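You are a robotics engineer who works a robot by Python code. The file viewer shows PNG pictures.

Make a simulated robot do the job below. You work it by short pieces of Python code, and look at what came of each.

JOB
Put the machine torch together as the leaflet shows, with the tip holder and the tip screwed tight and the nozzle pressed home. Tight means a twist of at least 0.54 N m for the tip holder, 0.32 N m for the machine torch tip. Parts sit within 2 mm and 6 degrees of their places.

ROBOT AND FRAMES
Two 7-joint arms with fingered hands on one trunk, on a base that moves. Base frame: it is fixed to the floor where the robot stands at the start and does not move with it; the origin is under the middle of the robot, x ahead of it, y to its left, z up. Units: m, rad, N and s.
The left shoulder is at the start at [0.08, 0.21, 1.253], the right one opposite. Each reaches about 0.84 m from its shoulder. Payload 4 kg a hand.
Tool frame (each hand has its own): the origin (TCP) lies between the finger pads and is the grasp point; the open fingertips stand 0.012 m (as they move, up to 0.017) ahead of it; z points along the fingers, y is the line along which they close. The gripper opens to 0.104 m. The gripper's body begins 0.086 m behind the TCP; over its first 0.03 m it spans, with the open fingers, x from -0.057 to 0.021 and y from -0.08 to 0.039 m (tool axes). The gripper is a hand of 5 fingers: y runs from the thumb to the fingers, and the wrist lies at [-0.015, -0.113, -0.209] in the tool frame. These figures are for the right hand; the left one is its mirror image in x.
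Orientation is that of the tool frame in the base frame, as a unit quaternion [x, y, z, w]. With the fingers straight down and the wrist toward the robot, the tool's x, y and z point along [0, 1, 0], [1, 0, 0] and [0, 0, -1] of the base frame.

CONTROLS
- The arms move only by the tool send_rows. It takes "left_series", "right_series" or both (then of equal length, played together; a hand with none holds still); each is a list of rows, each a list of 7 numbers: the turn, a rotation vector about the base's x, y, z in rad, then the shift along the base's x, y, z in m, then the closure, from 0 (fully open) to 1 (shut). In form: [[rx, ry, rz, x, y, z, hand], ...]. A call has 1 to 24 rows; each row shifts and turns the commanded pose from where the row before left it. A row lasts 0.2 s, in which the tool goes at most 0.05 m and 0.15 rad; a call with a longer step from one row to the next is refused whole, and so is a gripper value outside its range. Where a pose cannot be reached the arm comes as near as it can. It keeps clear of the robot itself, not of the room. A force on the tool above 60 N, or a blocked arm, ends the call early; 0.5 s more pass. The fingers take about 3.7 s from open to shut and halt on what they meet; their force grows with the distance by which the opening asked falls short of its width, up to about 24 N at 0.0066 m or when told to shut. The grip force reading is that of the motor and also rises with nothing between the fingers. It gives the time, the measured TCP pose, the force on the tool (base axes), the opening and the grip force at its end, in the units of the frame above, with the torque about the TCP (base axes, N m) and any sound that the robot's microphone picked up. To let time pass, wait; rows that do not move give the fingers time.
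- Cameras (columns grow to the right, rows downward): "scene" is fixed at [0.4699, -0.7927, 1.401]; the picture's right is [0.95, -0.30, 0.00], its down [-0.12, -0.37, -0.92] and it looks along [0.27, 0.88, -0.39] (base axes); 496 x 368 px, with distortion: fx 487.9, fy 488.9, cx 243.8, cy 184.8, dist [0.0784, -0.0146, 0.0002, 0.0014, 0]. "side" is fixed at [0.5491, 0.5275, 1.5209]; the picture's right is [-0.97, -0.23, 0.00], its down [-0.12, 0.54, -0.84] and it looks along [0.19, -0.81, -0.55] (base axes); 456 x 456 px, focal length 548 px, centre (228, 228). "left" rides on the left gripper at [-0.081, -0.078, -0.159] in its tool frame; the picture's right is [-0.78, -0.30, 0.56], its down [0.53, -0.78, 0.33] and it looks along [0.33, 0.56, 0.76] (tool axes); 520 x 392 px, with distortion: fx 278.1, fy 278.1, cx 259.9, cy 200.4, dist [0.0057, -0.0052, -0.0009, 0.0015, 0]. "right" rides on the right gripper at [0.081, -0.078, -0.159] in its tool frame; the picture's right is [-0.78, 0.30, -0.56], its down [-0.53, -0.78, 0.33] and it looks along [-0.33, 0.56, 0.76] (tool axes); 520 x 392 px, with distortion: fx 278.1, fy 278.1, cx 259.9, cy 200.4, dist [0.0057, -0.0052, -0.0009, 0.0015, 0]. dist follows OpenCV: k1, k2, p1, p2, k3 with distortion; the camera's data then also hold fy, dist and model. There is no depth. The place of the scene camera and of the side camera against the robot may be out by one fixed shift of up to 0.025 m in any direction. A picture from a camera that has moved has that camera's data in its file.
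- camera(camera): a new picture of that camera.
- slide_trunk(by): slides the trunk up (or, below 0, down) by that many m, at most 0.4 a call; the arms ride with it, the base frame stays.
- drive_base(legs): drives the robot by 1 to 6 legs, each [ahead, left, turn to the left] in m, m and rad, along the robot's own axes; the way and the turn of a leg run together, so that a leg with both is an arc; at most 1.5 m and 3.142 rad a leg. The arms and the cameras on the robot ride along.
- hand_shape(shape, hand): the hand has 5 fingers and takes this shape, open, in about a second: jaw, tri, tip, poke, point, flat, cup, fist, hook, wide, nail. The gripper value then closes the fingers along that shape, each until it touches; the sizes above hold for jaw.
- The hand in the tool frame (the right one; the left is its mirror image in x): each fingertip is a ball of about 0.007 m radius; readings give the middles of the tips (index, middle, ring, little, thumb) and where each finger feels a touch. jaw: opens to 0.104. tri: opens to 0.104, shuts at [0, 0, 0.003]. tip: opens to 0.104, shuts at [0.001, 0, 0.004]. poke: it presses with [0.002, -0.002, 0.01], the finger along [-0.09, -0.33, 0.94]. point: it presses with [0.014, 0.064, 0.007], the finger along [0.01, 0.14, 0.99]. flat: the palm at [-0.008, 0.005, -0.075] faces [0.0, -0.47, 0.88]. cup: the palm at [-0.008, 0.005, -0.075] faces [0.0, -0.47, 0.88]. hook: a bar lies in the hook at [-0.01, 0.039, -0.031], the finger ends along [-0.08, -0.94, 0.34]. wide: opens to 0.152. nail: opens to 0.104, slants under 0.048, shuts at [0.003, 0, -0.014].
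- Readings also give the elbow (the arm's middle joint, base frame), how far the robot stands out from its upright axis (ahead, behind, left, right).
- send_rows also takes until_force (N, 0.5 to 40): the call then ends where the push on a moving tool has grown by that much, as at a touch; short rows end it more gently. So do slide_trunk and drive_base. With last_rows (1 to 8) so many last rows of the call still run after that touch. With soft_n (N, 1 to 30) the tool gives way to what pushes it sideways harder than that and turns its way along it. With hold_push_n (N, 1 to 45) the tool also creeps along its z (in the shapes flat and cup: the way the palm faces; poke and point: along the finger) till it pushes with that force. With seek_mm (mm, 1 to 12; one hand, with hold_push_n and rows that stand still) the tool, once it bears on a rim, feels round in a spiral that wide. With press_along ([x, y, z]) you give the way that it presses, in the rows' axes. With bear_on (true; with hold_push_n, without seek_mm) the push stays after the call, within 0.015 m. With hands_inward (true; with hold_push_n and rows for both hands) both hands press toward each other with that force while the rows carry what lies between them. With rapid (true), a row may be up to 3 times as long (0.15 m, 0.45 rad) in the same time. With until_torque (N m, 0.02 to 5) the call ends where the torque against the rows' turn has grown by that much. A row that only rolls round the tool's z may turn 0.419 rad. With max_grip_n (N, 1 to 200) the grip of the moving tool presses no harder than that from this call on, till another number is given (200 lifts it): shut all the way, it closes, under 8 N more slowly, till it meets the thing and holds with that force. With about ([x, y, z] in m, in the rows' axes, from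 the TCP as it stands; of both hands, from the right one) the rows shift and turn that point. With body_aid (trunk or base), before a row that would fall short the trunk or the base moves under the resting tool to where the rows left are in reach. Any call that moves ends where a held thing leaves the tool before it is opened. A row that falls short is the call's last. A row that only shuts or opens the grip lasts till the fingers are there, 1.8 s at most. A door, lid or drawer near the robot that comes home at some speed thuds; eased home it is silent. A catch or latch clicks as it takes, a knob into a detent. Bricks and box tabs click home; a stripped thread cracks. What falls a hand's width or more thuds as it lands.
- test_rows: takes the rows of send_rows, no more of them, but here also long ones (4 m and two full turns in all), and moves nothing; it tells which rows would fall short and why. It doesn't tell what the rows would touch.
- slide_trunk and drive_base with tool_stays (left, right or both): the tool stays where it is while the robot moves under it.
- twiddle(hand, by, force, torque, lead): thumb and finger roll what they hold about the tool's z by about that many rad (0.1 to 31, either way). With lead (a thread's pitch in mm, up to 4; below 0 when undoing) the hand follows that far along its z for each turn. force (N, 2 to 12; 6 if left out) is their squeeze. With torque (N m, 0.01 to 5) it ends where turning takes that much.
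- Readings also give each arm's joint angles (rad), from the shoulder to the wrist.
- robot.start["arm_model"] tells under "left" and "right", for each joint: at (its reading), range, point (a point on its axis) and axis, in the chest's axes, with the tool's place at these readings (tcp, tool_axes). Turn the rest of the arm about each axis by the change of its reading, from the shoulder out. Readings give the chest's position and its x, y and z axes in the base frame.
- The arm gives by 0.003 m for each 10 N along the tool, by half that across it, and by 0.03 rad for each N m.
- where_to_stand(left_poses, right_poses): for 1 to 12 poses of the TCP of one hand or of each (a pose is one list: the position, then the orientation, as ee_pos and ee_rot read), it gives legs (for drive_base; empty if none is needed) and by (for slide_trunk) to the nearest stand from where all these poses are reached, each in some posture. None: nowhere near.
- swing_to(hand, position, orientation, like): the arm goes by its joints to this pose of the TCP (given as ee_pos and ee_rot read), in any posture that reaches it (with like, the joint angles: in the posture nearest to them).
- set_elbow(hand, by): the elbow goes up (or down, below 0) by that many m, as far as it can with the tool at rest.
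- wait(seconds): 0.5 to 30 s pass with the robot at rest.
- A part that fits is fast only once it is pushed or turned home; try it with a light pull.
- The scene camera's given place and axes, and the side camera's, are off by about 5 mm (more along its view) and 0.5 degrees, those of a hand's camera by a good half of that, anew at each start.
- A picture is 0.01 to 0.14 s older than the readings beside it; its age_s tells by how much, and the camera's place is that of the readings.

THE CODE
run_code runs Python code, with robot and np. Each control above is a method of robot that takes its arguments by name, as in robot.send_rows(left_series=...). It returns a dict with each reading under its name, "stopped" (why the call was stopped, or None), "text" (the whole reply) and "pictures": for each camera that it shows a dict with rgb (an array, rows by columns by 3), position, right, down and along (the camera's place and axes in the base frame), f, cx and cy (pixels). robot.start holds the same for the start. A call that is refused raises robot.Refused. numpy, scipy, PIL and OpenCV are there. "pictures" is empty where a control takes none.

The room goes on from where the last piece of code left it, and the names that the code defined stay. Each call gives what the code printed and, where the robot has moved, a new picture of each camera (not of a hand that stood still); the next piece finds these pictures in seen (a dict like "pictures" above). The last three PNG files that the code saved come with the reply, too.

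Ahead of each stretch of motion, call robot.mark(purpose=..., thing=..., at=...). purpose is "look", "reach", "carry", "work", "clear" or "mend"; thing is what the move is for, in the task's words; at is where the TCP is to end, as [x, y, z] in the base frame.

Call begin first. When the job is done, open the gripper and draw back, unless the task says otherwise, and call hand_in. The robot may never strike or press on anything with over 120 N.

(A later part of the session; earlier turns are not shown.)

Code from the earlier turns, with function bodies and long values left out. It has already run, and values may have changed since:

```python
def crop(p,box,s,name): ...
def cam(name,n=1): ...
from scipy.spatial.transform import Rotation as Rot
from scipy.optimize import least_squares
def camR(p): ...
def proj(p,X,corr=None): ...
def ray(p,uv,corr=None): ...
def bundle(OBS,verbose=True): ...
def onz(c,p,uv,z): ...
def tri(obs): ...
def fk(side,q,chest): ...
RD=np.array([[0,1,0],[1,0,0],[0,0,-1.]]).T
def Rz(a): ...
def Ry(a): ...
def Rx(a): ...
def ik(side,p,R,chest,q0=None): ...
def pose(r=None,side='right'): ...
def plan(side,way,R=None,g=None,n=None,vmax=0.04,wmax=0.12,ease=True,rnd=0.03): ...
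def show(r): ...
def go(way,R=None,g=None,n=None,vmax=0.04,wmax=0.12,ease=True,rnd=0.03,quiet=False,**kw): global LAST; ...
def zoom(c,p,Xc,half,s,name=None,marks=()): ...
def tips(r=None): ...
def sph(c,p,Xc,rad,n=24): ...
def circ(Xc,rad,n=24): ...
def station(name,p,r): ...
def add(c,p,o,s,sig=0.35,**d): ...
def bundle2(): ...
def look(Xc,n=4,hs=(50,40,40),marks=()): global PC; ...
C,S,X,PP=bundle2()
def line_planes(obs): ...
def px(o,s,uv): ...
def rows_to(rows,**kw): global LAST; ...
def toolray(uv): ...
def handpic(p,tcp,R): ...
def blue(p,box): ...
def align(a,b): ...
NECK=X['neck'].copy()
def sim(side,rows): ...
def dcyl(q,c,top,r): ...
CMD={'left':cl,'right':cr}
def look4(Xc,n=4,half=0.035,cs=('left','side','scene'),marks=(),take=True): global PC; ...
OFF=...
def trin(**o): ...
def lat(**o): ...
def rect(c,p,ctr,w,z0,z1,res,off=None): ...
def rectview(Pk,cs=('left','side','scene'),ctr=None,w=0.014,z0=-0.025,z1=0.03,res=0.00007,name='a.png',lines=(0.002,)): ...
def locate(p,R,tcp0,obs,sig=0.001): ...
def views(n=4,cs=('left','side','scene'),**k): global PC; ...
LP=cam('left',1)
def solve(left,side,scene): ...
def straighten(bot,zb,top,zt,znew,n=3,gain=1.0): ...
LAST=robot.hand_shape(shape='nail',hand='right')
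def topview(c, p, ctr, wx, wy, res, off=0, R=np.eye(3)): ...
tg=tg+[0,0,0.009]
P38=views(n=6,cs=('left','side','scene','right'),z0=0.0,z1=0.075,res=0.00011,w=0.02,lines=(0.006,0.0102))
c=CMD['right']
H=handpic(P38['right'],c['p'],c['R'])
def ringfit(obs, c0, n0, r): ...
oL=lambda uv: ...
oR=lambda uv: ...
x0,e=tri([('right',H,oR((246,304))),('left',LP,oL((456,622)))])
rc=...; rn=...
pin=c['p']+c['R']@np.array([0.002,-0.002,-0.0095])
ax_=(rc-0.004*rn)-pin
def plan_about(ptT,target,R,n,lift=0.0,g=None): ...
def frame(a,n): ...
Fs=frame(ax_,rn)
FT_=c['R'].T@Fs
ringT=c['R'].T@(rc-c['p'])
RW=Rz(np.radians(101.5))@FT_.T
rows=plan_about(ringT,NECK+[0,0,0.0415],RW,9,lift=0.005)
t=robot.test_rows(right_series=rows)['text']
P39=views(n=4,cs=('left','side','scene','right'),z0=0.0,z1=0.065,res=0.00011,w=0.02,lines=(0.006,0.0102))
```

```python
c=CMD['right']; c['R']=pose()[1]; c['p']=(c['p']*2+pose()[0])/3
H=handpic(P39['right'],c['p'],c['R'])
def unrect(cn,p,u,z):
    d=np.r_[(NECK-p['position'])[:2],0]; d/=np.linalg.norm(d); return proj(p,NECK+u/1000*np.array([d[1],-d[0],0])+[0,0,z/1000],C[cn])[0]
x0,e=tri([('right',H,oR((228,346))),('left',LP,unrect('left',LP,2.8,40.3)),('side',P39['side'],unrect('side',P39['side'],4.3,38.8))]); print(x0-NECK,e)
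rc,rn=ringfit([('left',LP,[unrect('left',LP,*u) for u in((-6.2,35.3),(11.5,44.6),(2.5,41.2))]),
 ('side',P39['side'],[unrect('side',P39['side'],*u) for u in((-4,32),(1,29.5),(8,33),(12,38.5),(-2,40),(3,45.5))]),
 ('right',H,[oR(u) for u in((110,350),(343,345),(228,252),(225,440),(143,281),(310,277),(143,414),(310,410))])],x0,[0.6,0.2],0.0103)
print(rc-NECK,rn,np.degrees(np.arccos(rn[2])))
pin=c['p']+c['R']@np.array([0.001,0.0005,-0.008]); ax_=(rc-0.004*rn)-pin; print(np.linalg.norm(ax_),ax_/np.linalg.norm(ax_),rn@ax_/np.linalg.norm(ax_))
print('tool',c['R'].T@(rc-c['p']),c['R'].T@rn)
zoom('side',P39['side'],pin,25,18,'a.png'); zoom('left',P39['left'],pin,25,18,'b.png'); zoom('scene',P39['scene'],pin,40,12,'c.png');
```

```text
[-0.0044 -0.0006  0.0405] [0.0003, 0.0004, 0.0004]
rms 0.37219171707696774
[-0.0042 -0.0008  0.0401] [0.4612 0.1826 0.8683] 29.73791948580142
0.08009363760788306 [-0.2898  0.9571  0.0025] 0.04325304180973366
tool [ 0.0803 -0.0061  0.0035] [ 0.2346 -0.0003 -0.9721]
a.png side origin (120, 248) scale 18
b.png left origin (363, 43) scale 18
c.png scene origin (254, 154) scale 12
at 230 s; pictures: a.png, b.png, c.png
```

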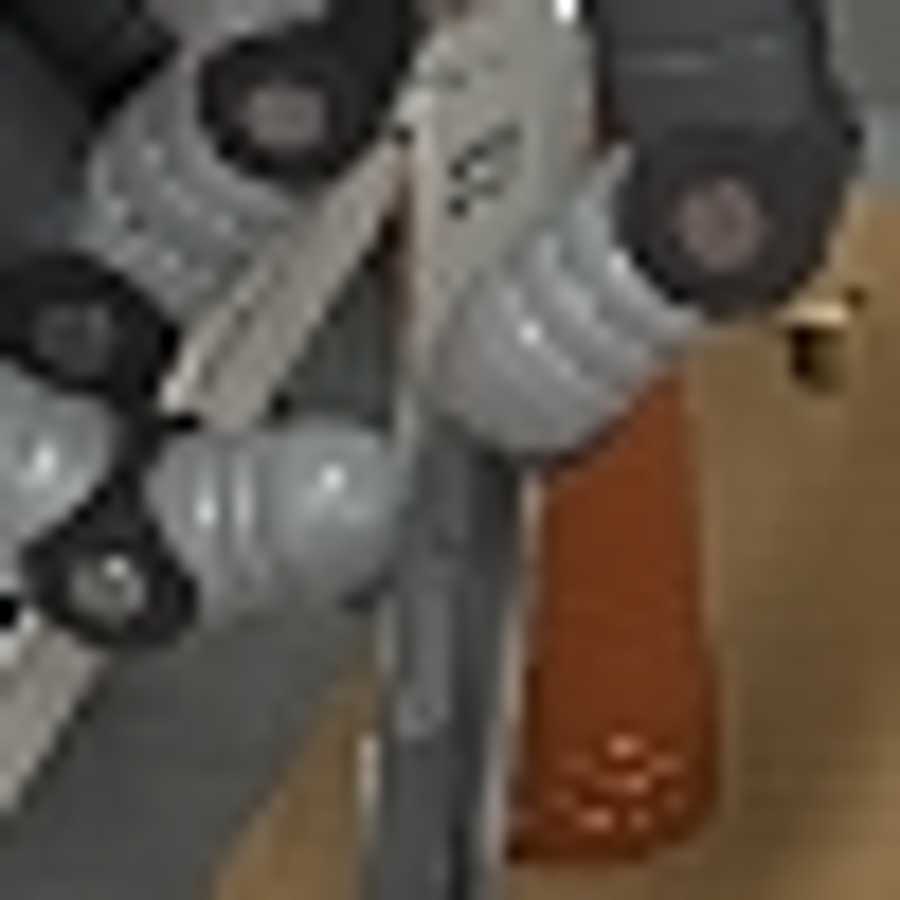

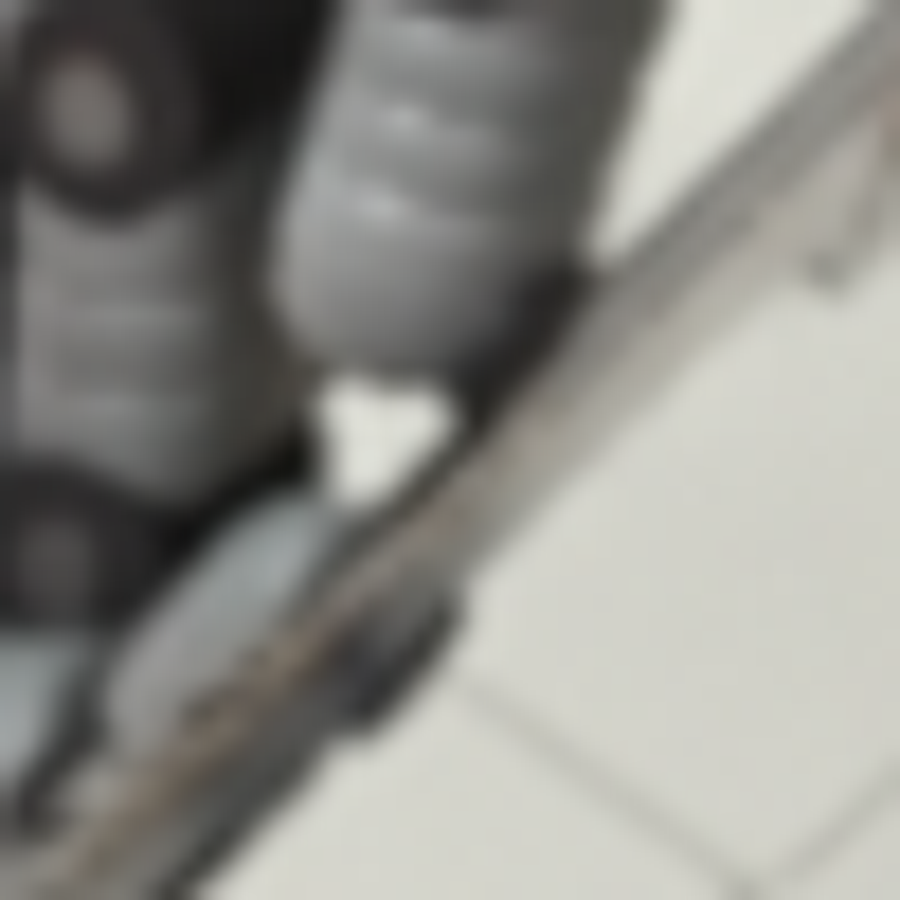

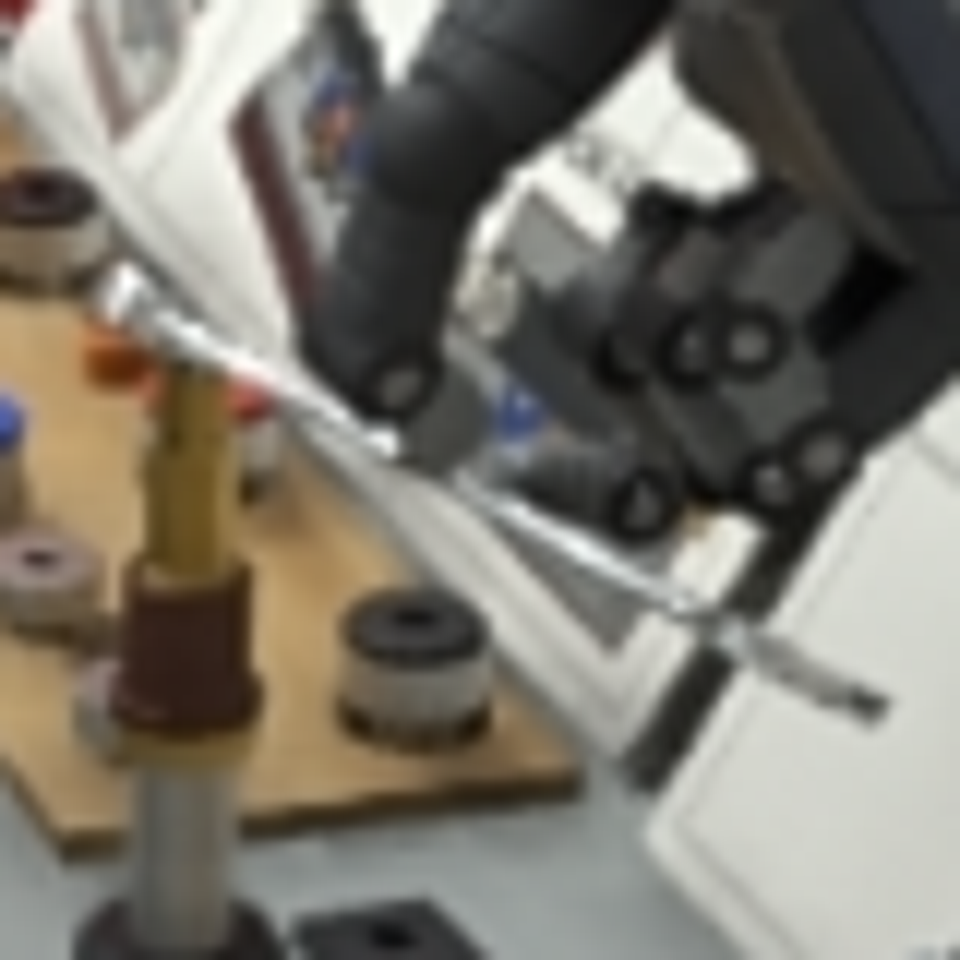

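```python
Fs=frame(ax_,rn); FT_=c['R'].T@Fs; ringT=c['R'].T@(rc-c['p'])
RW=Rz(np.radians(101.5))@FT_.T
rows=plan_about(ringT,NECK+[0,0,0.0395],RW,8,lift=0.003)
robot.mark(purpose='carry',thing='13 mm spanner',at=[float(v) for v in NECK+[0,0,0.0395]-RW@ringT])
rows_to(rows)
def spview():
    P=views(n=4,cs=('left','side','scene'),z0=-0.015,z1=0.06,res=0.0001,w=0.02,lines=(0.006,0.0102))
    crop(P['right'],(100,140,300,290),6,'b.png')
    zoom('left',P['left'],NECK+[0.01,-0.06,0.03],(70,55),7,'c.png'); return P
P40=spview(); R40=LAST
```

```text
t 232.5 stop: None | pos [ 0.7862 -0.0438  1.0331] rot [0.1984 0.0113 0.1233] | cmd [ 0.7872 -0.0452  1.0333]
    right_ft_force: [0.9, -0.7, -1.1]
    right_torque: [0.0, -0.01, 0.04]
    right_finger_gap: 0.0067
    right_finger_force: 6.8
    right_fingertips: [[0.0033, 0.0106, -0.0125], [-0.0088, -0.0023, -0.0594], [-0.0253, -0.0049, -0.0644], [-0.0369, -0.0061, -0.0706], [0.0028, -0.013, -0.0156]]
    right_touch: [[0.0022, 0.0046, -0.009], -, -, -, [0.0013, -0.007, -0.0086]]
    right_joint angles: [0.634, 1.766, -2.161, 1.517, 1.265, -0.428, 1.143]
    right joints allow a turn about the tool's z of: [2.443, 0.0]
left right = [-0.5323 -0.8466]
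side right = [-0.9119 -0.4104]
scene right = [ 0.9392 -0.3434]
panel width 401 mm/px 0.1
c.png left origin (314, 26) scale 7
at 233 s; pictures: scene, right, side, a.png, b.png, c.png
```

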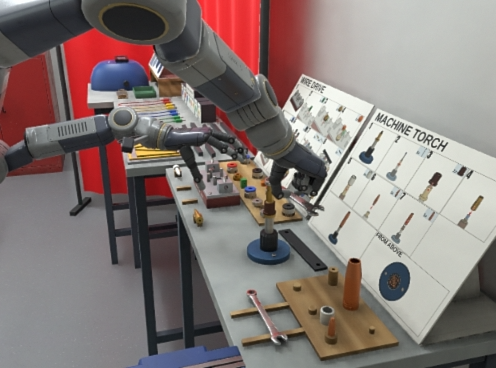

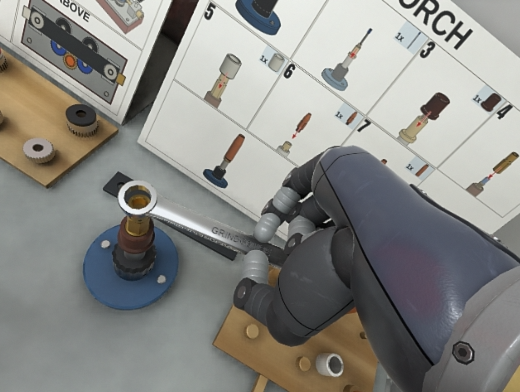

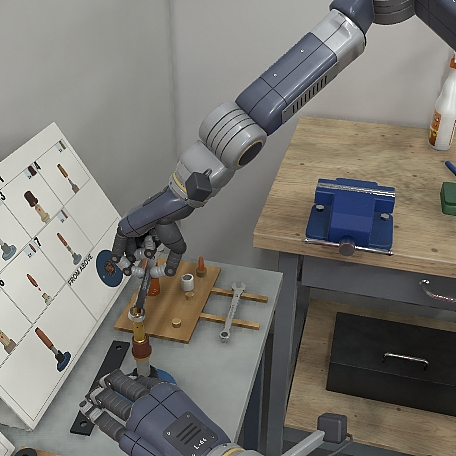

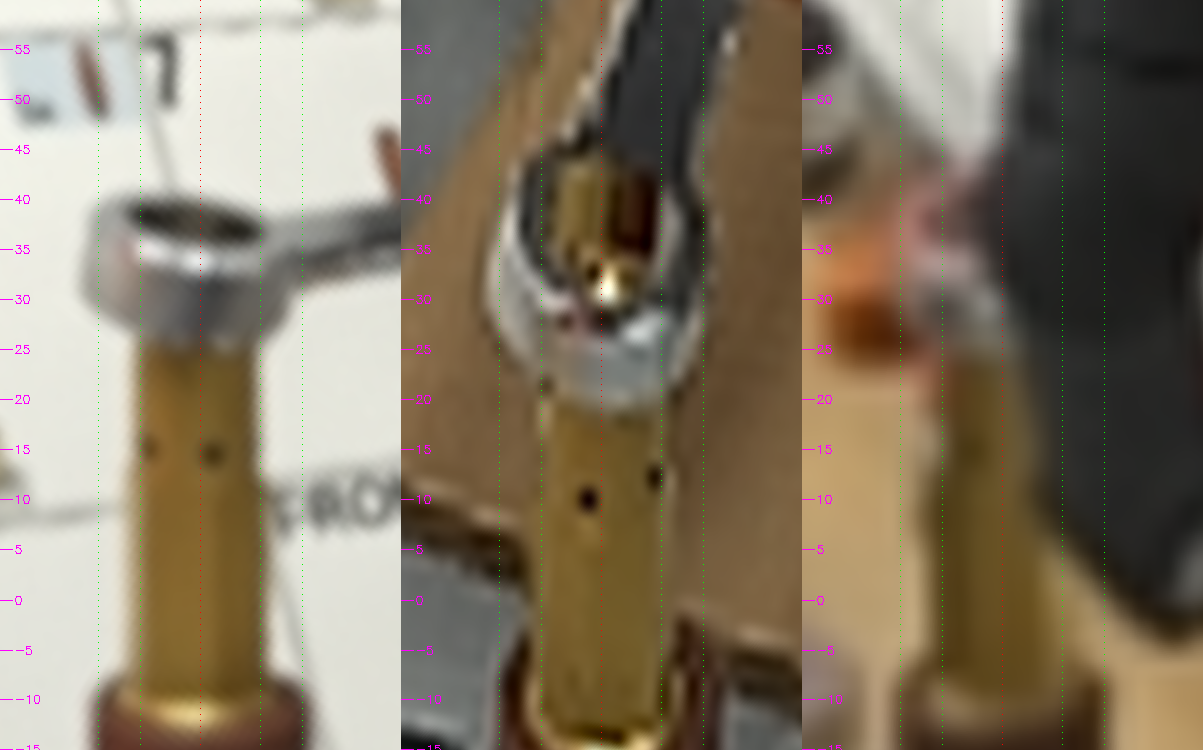

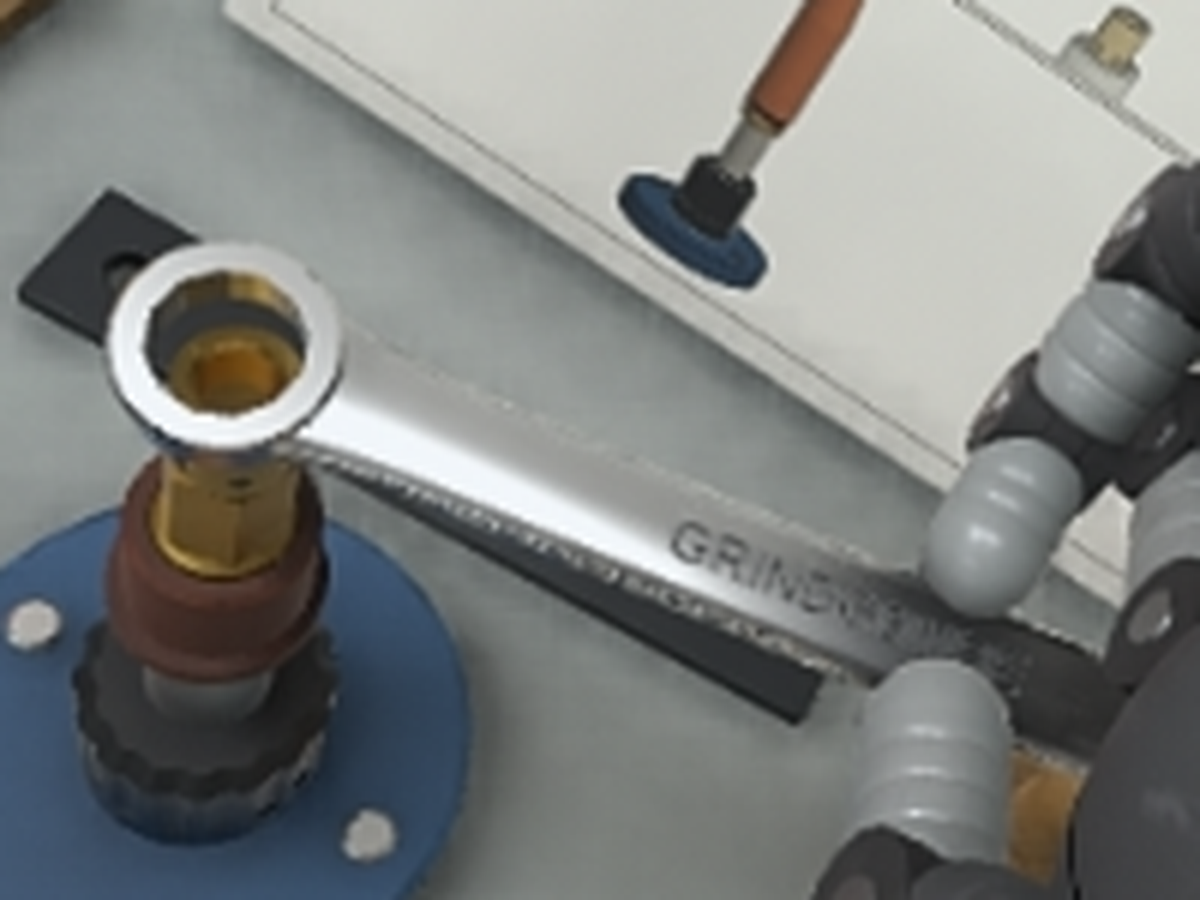

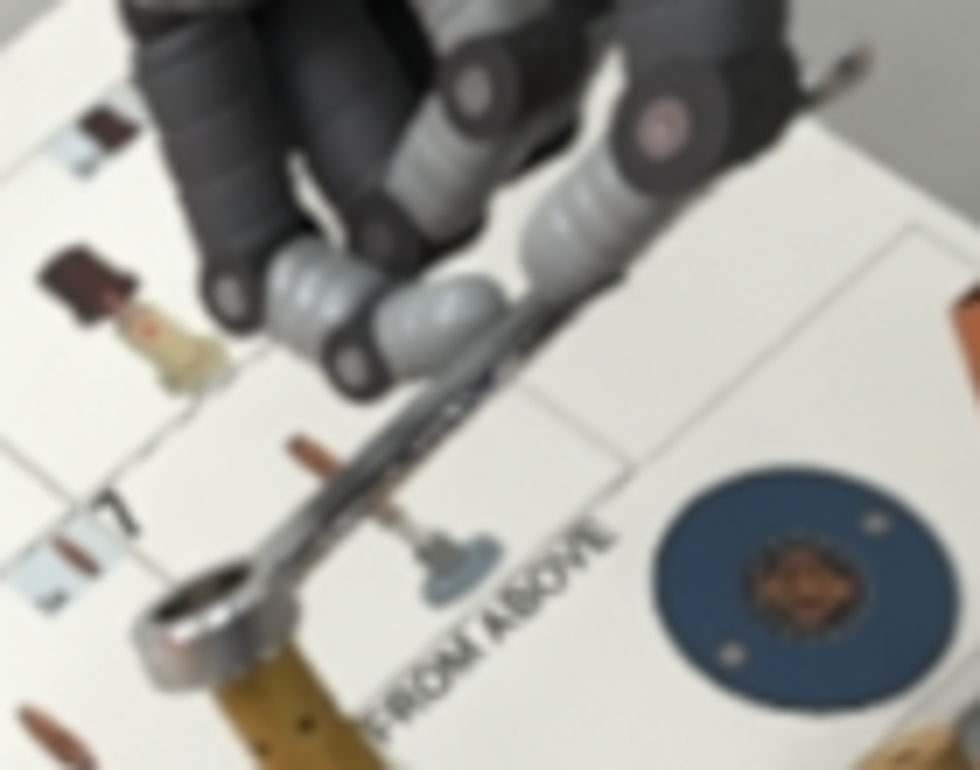

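```python
c=CMD['right']; bot=NECK+np.r_[solve(-1.3,-1.1,0.2),0.029]; botT=c['R'].T@(bot-c['p'])
sh=np.array([np.cos(np.radians(101.5)),np.sin(np.radians(101.5)),0])
RW=Rot.from_rotvec(sh*np.radians(7)).as_matrix()@c['R']
rows=plan_about(botT,NECK+[0,0,0.0285],RW,3)+[[0,0,0,0,0,-0.003,1.0]]*4
robot.mark(purpose='work',thing='13 mm spanner',at=[float(v) for v in NECK+[0,0,0.0165]-RW@botT])
rows_to(rows)
P41=spview(); R41=LAST
```

```text
t 234.3 stop: None | pos [ 0.7846 -0.045   1.0211] rot [0.1872 0.1276 0.1064] | cmd [ 0.7862 -0.0464  1.021 ]
    right_ft_force: [0.4, 0.0, -0.9]
    right_torque: [0.02, -0.01, 0.02]
    right_finger_gap: 0.0064
    right_finger_force: 7.1
    right_fingertips: [[0.0042, 0.0075, -0.0153], [-0.0088, -0.0023, -0.0594], [-0.0253, -0.0049, -0.0644], [-0.0369, -0.0061, -0.0706], [0.0031, -0.0128, -0.0139]]
    right_touch: [[0.0021, 0.003, -0.0106], -, -, -, [0.0036, -0.009, -0.0067]]
    right_joint angles: [0.586, 1.738, -2.15, 1.414, 1.555, -0.522, 0.881]
    right joints allow a turn about the tool's z of: [2.094, -1.745]
left right = [-0.5323 -0.8466]
side right = [-0.9119 -0.4104]
scene right = [ 0.9392 -0.3434]
panel width 401 mm/px 0.1
c.png left origin (314, 26) scale 7
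at 234 s; pictures: scene, right, side, a.png, b.png, c.png
```

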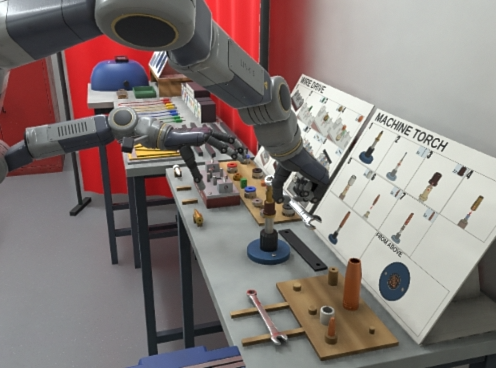

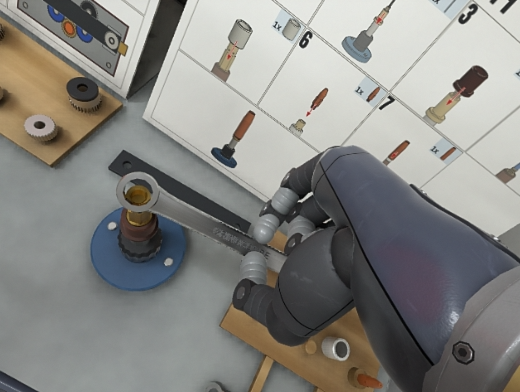

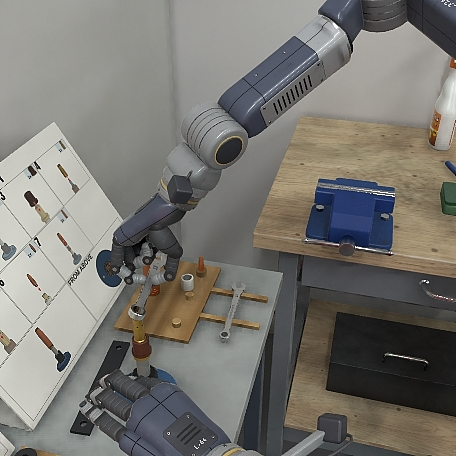

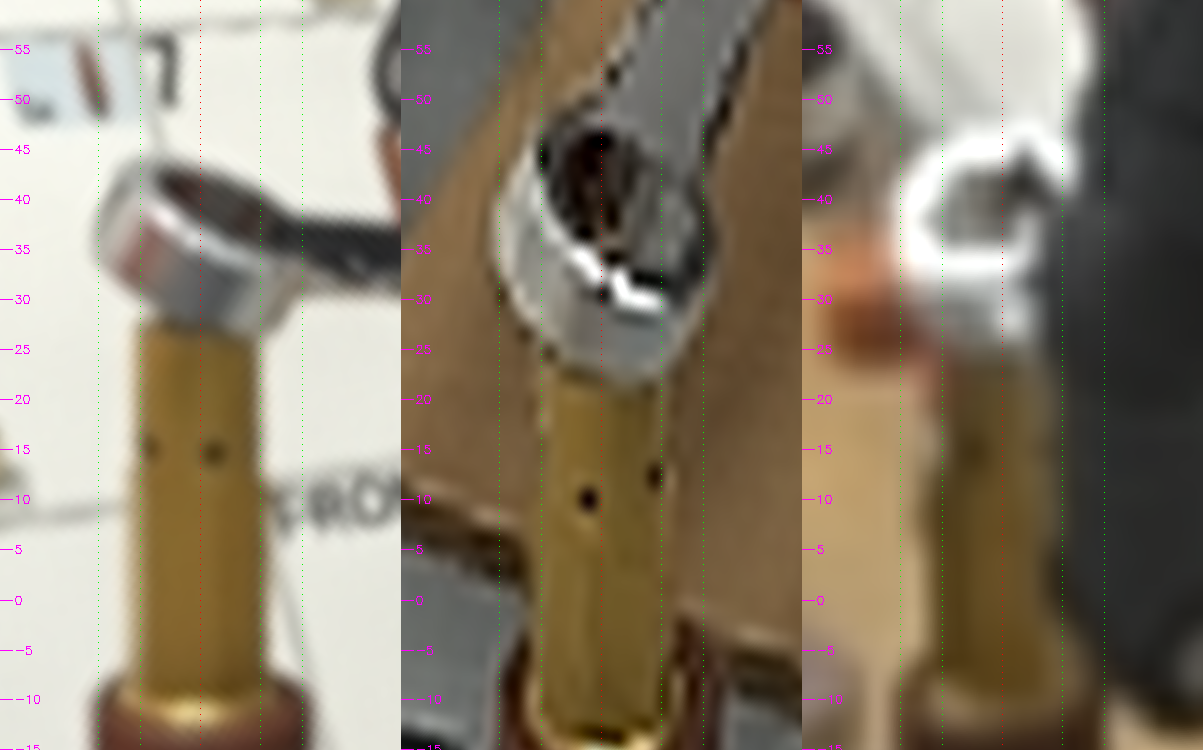

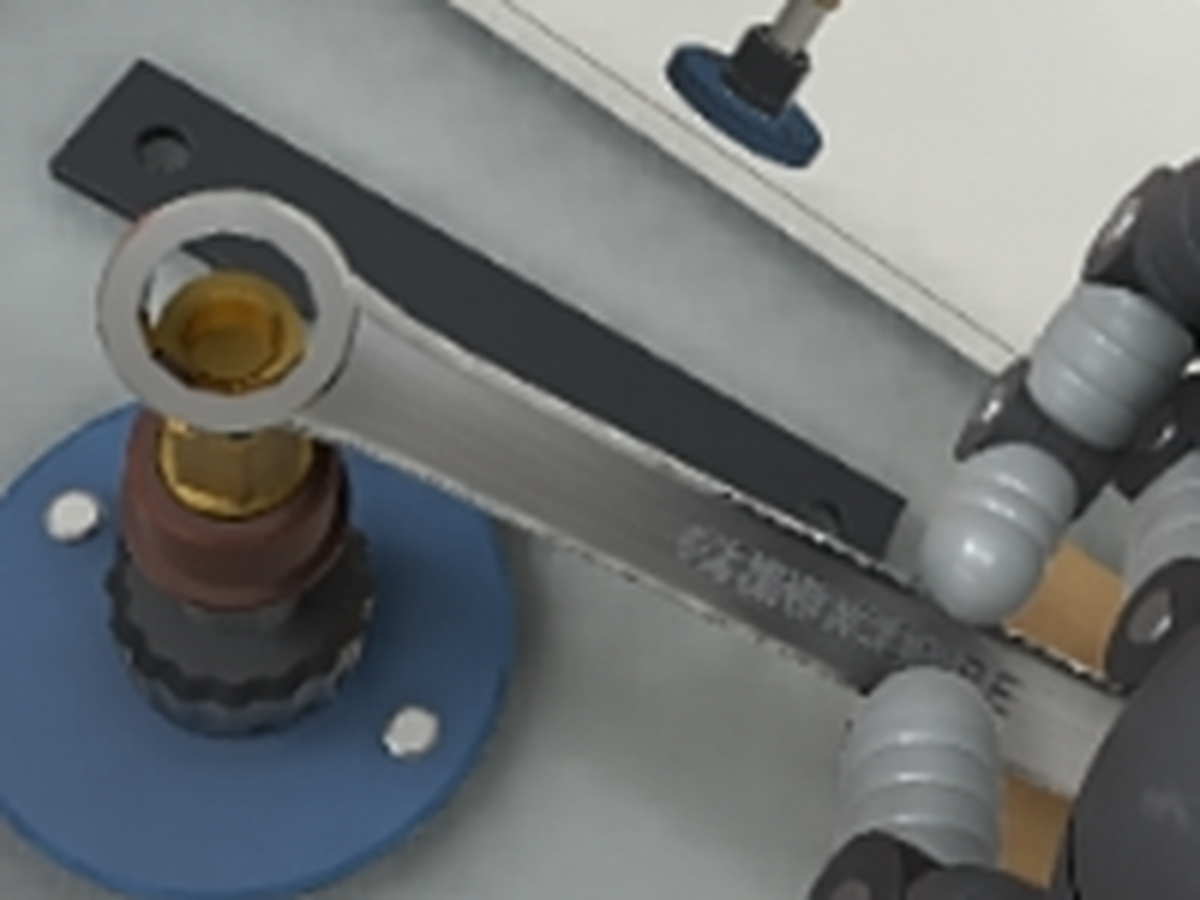

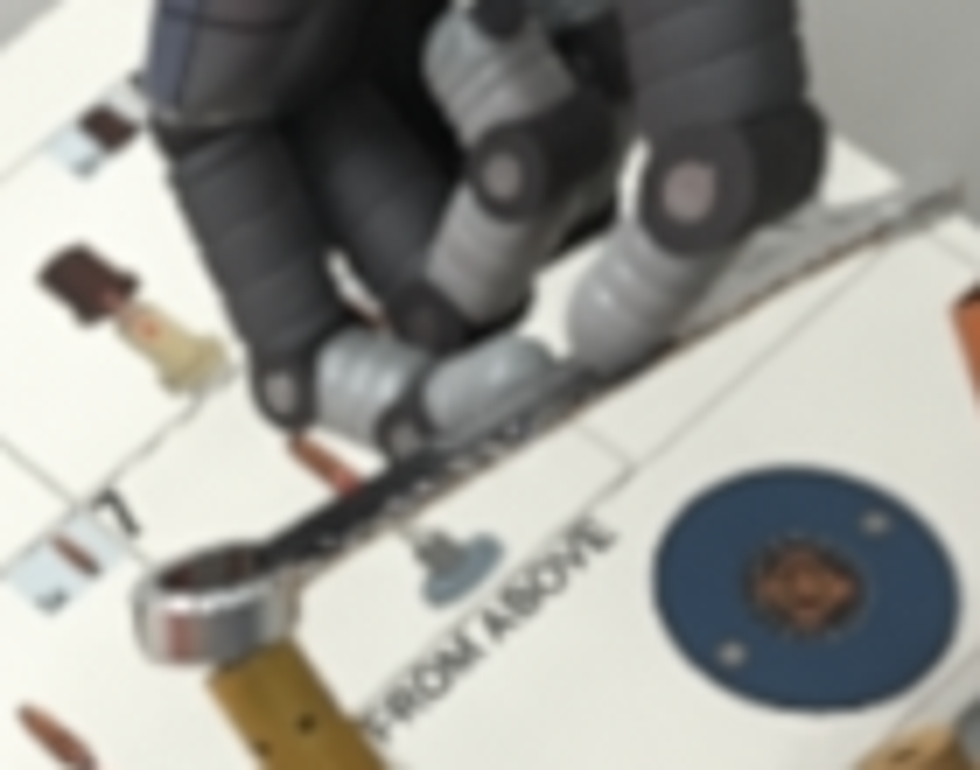

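```python
c=CMD['right']; c['R']=pose()[1]; c['p']=(c['p']+pose()[0])/2
H=handpic(P41['right'],c['p'],c['R']); SD=P41['side']
x0,e=tri([('right',H,oR((228,310))),('left',LP,unrect('left',LP,1.8,38.8)),('side',SD,unrect('side',SD,2.0,39))]); print(x0-NECK,e)
rc,rn=ringfit([('left',LP,[unrect('left',LP,*u) for u in((-7,43.3),(10.6,34.3),(0,36.6),(3,41.5))]),
 ('side',SD,[unrect('side',SD,*u) for u in((-7.2,42),(-2,33.5),(4,29.8),(11.2,36),(-3,48))]),
 ('right',H,[oR(u) for u in((105,308),(348,310),(228,196),(228,426),(143,228),(314,230),(143,392),(313,392))])],x0,[-0.4,-0.2],0.0103)
print(rc-NECK,rn,np.degrees(np.arccos(rn[2])))
pin=c['p']+c['R']@np.array([0.003,-0.003,-0.0087]); ax_=(rc-0.004*rn)-pin; print(np.linalg.norm(ax_),ax_/np.linalg.norm(ax_),rn@ax_/np.linalg.norm(ax_))
print('tool',c['R'].T@(rc-c['p']),c['R'].T@rn)
Fs=frame(ax_,rn); FT_=c['R'].T@Fs; ringT=c['R'].T@(rc-c['p'])
RW=Rz(np.radians(101.5))@FT_.T
rows=plan_about(ringT,NECK+[0,0,0.0395],RW,7,lift=0.003)
print(robot.test_rows(right_series=rows)['text'],Rot.from_matrix(RW@RD.T).as_rotvec())
```

```text
[-0.0015 -0.0011  0.0389] [0.0003, 0.0001, 0.0002]
rms 0.2514512205270534
[-0.0013 -0.0012  0.039 ] [-0.3142 -0.2337  0.9201] 23.05381283356973
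0.07892376741643141 [-0.1468  0.9773  0.1531] -0.04141875885155249
tool [ 0.0817 -0.0086 -0.0087] [-0.0223 -0.4444 -0.8956]
every row is in reach
right fingertips at the last pose, as now bent (base frame): [[0.8, -0.041, 1.045], [0.813, -0.052, 1.088], [0.815, -0.069, 1.095], [0.818, -0.08, 1.101], [0.781, -0.045, 1.053]] [-0.0293  0.4616  0.1355]
at 234 s; pictures: scene, side
```

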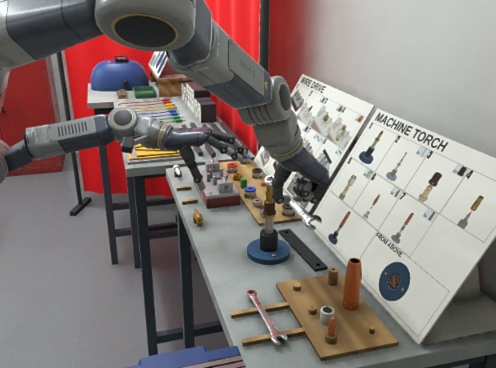

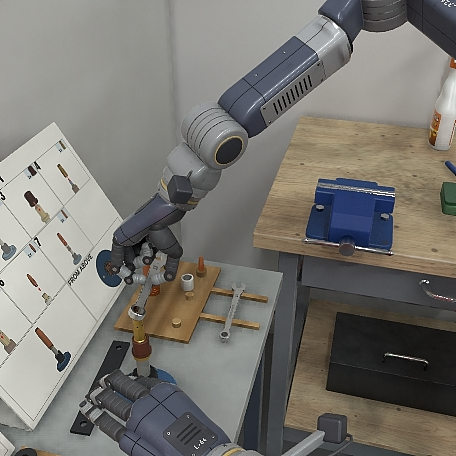

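```python
robot.mark(purpose='mend',thing='13 mm spanner',at=[float(v) for v in NECK+[0,0,0.0395]-RW@ringT])
rows_to(rows)
P42=spview(); R42=LAST
```

```text
t 236.1 stop: None | pos [ 0.7864 -0.0468  1.0338] rot [-0.0257  0.4686  0.1343] | cmd [ 0.7867 -0.0476  1.0349]
    right_ft_force: [-0.3, 0.1, 0.0]
    right_torque: [-0.02, 0.02, 0.01]
    right_finger_gap: 0.0061
    right_finger_force: 7.2
    right_fingertips: [[0.0035, 0.0087, -0.0141], [-0.0088, -0.0023, -0.0594], [-0.0253, -0.0049, -0.0644], [-0.0369, -0.0061, -0.0706], [0.0031, -0.0128, -0.0139]]
    right_touch: [[0.0022, 0.0039, -0.0125], -, -, -, [0.0024, -0.008, -0.0073]]
    right_joint angles: [0.354, 1.705, -2.065, 1.026, 1.88, -1.068, 0.466]
    right joints allow a turn about the tool's z of: [1.396, -1.222]
left right = [-0.5323 -0.8466]
side right = [-0.9119 -0.4104]
scene right = [ 0.9392 -0.3434]
panel width 401 mm/px 0.1
c.png left origin (314, 26) scale 7
at 236 s; pictures: scene, right, side, a.png, b.png, c.png
```

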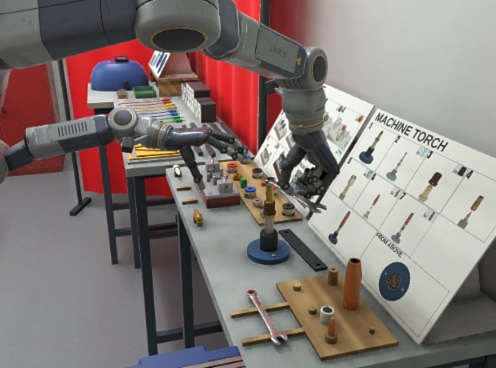

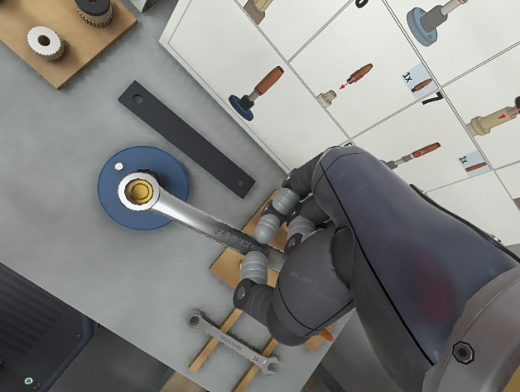

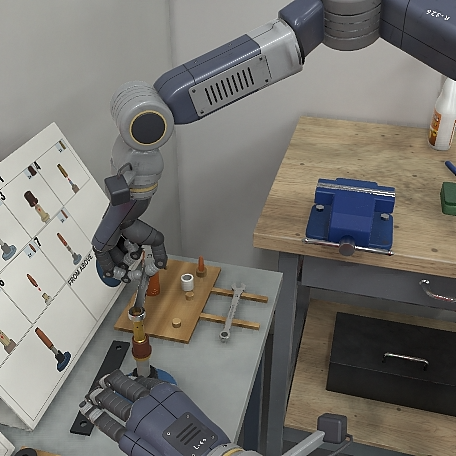

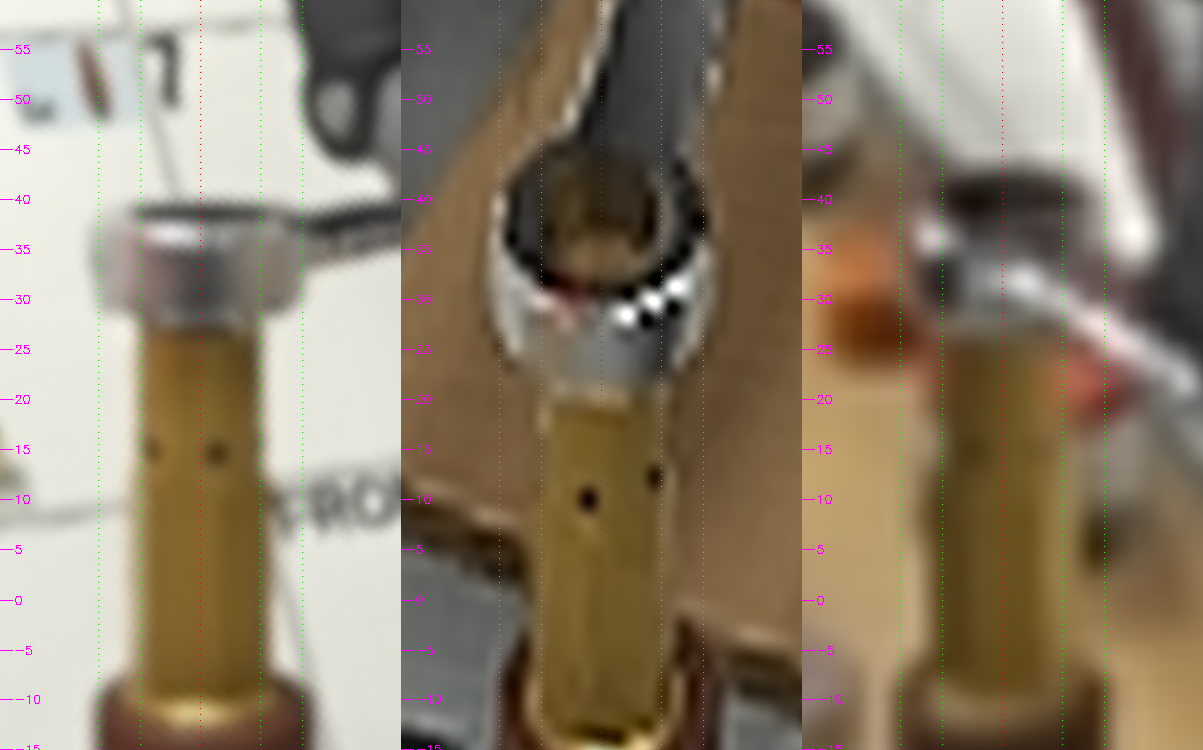

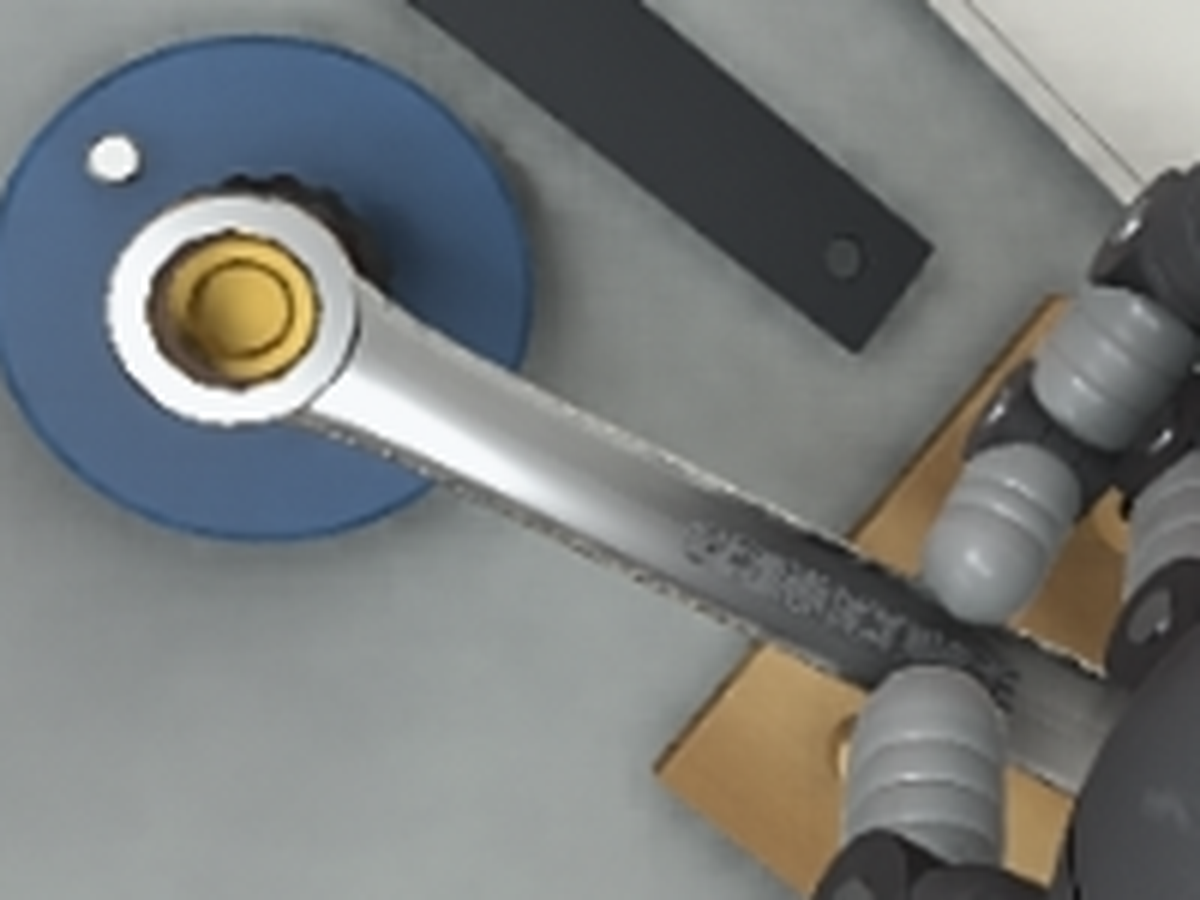

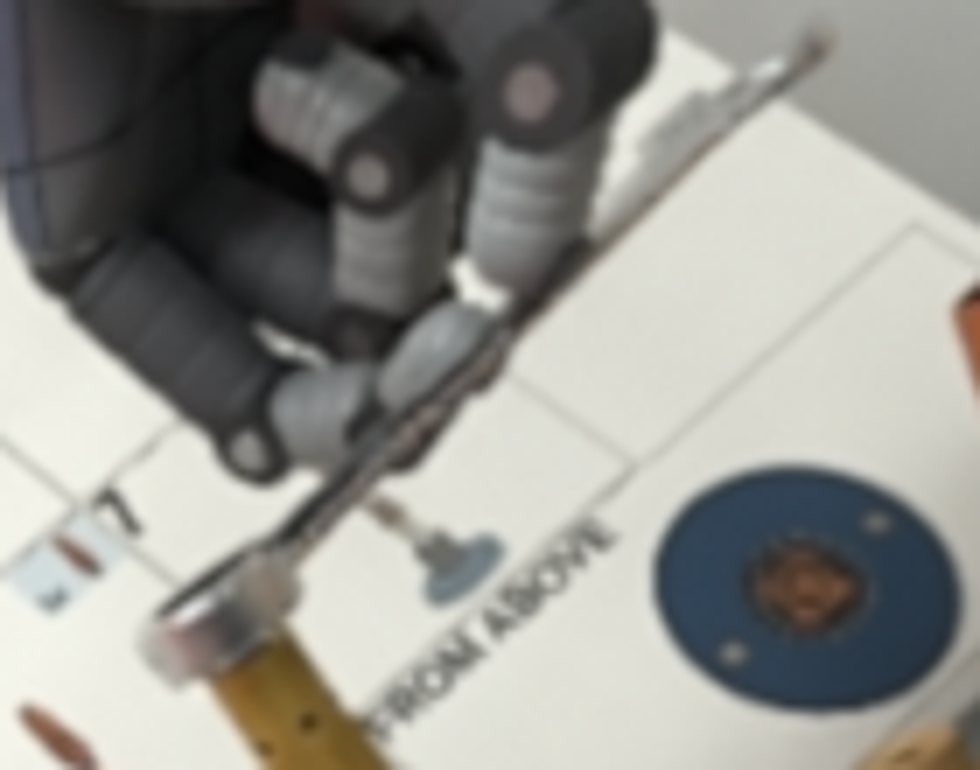

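```python
robot.mark(purpose='work',thing='13 mm spanner',at=[0.7867,-0.0479,1.027])
rows_to([[0,0,0,0,-0.0003,-0.0015,1.0]]+[[0,0,0,0,0,-0.002,1.0]]*3)
P43=spview(); R43=LAST
```

```text
t 237.0 stop: None | pos [ 0.7873 -0.0454  1.0279] rot [-0.0257  0.4686  0.1343] | cmd [ 0.7867 -0.0479  1.0274]
    right_ft_force: [0.5, -0.2, -1.7]
    right_torque: [-0.01, -0.02, 0.0]
    right_finger_gap: 0.0061
    right_finger_force: 6.6
    right_fingertips: [[0.0035, 0.0087, -0.0141], [-0.0088, -0.0023, -0.0594], [-0.0253, -0.0049, -0.0644], [-0.0369, -0.0061, -0.0706], [0.0031, -0.0128, -0.0139]]
    right_touch: [[0.0015, 0.0039, -0.012], -, -, -, [0.0029, -0.0079, -0.008]]
    right_joint angles: [0.351, 1.688, -2.068, 1.016, 1.871, -1.059, 0.464]
    right joints allow a turn about the tool's z of: [1.396, -1.047]
left right = [-0.5323 -0.8466]
side right = [-0.9119 -0.4104]
scene right = [ 0.9392 -0.3434]
panel width 401 mm/px 0.1
c.png left origin (314, 26) scale 7
at 237 s; pictures: scene, right, side, a.png, b.png, c.png
```

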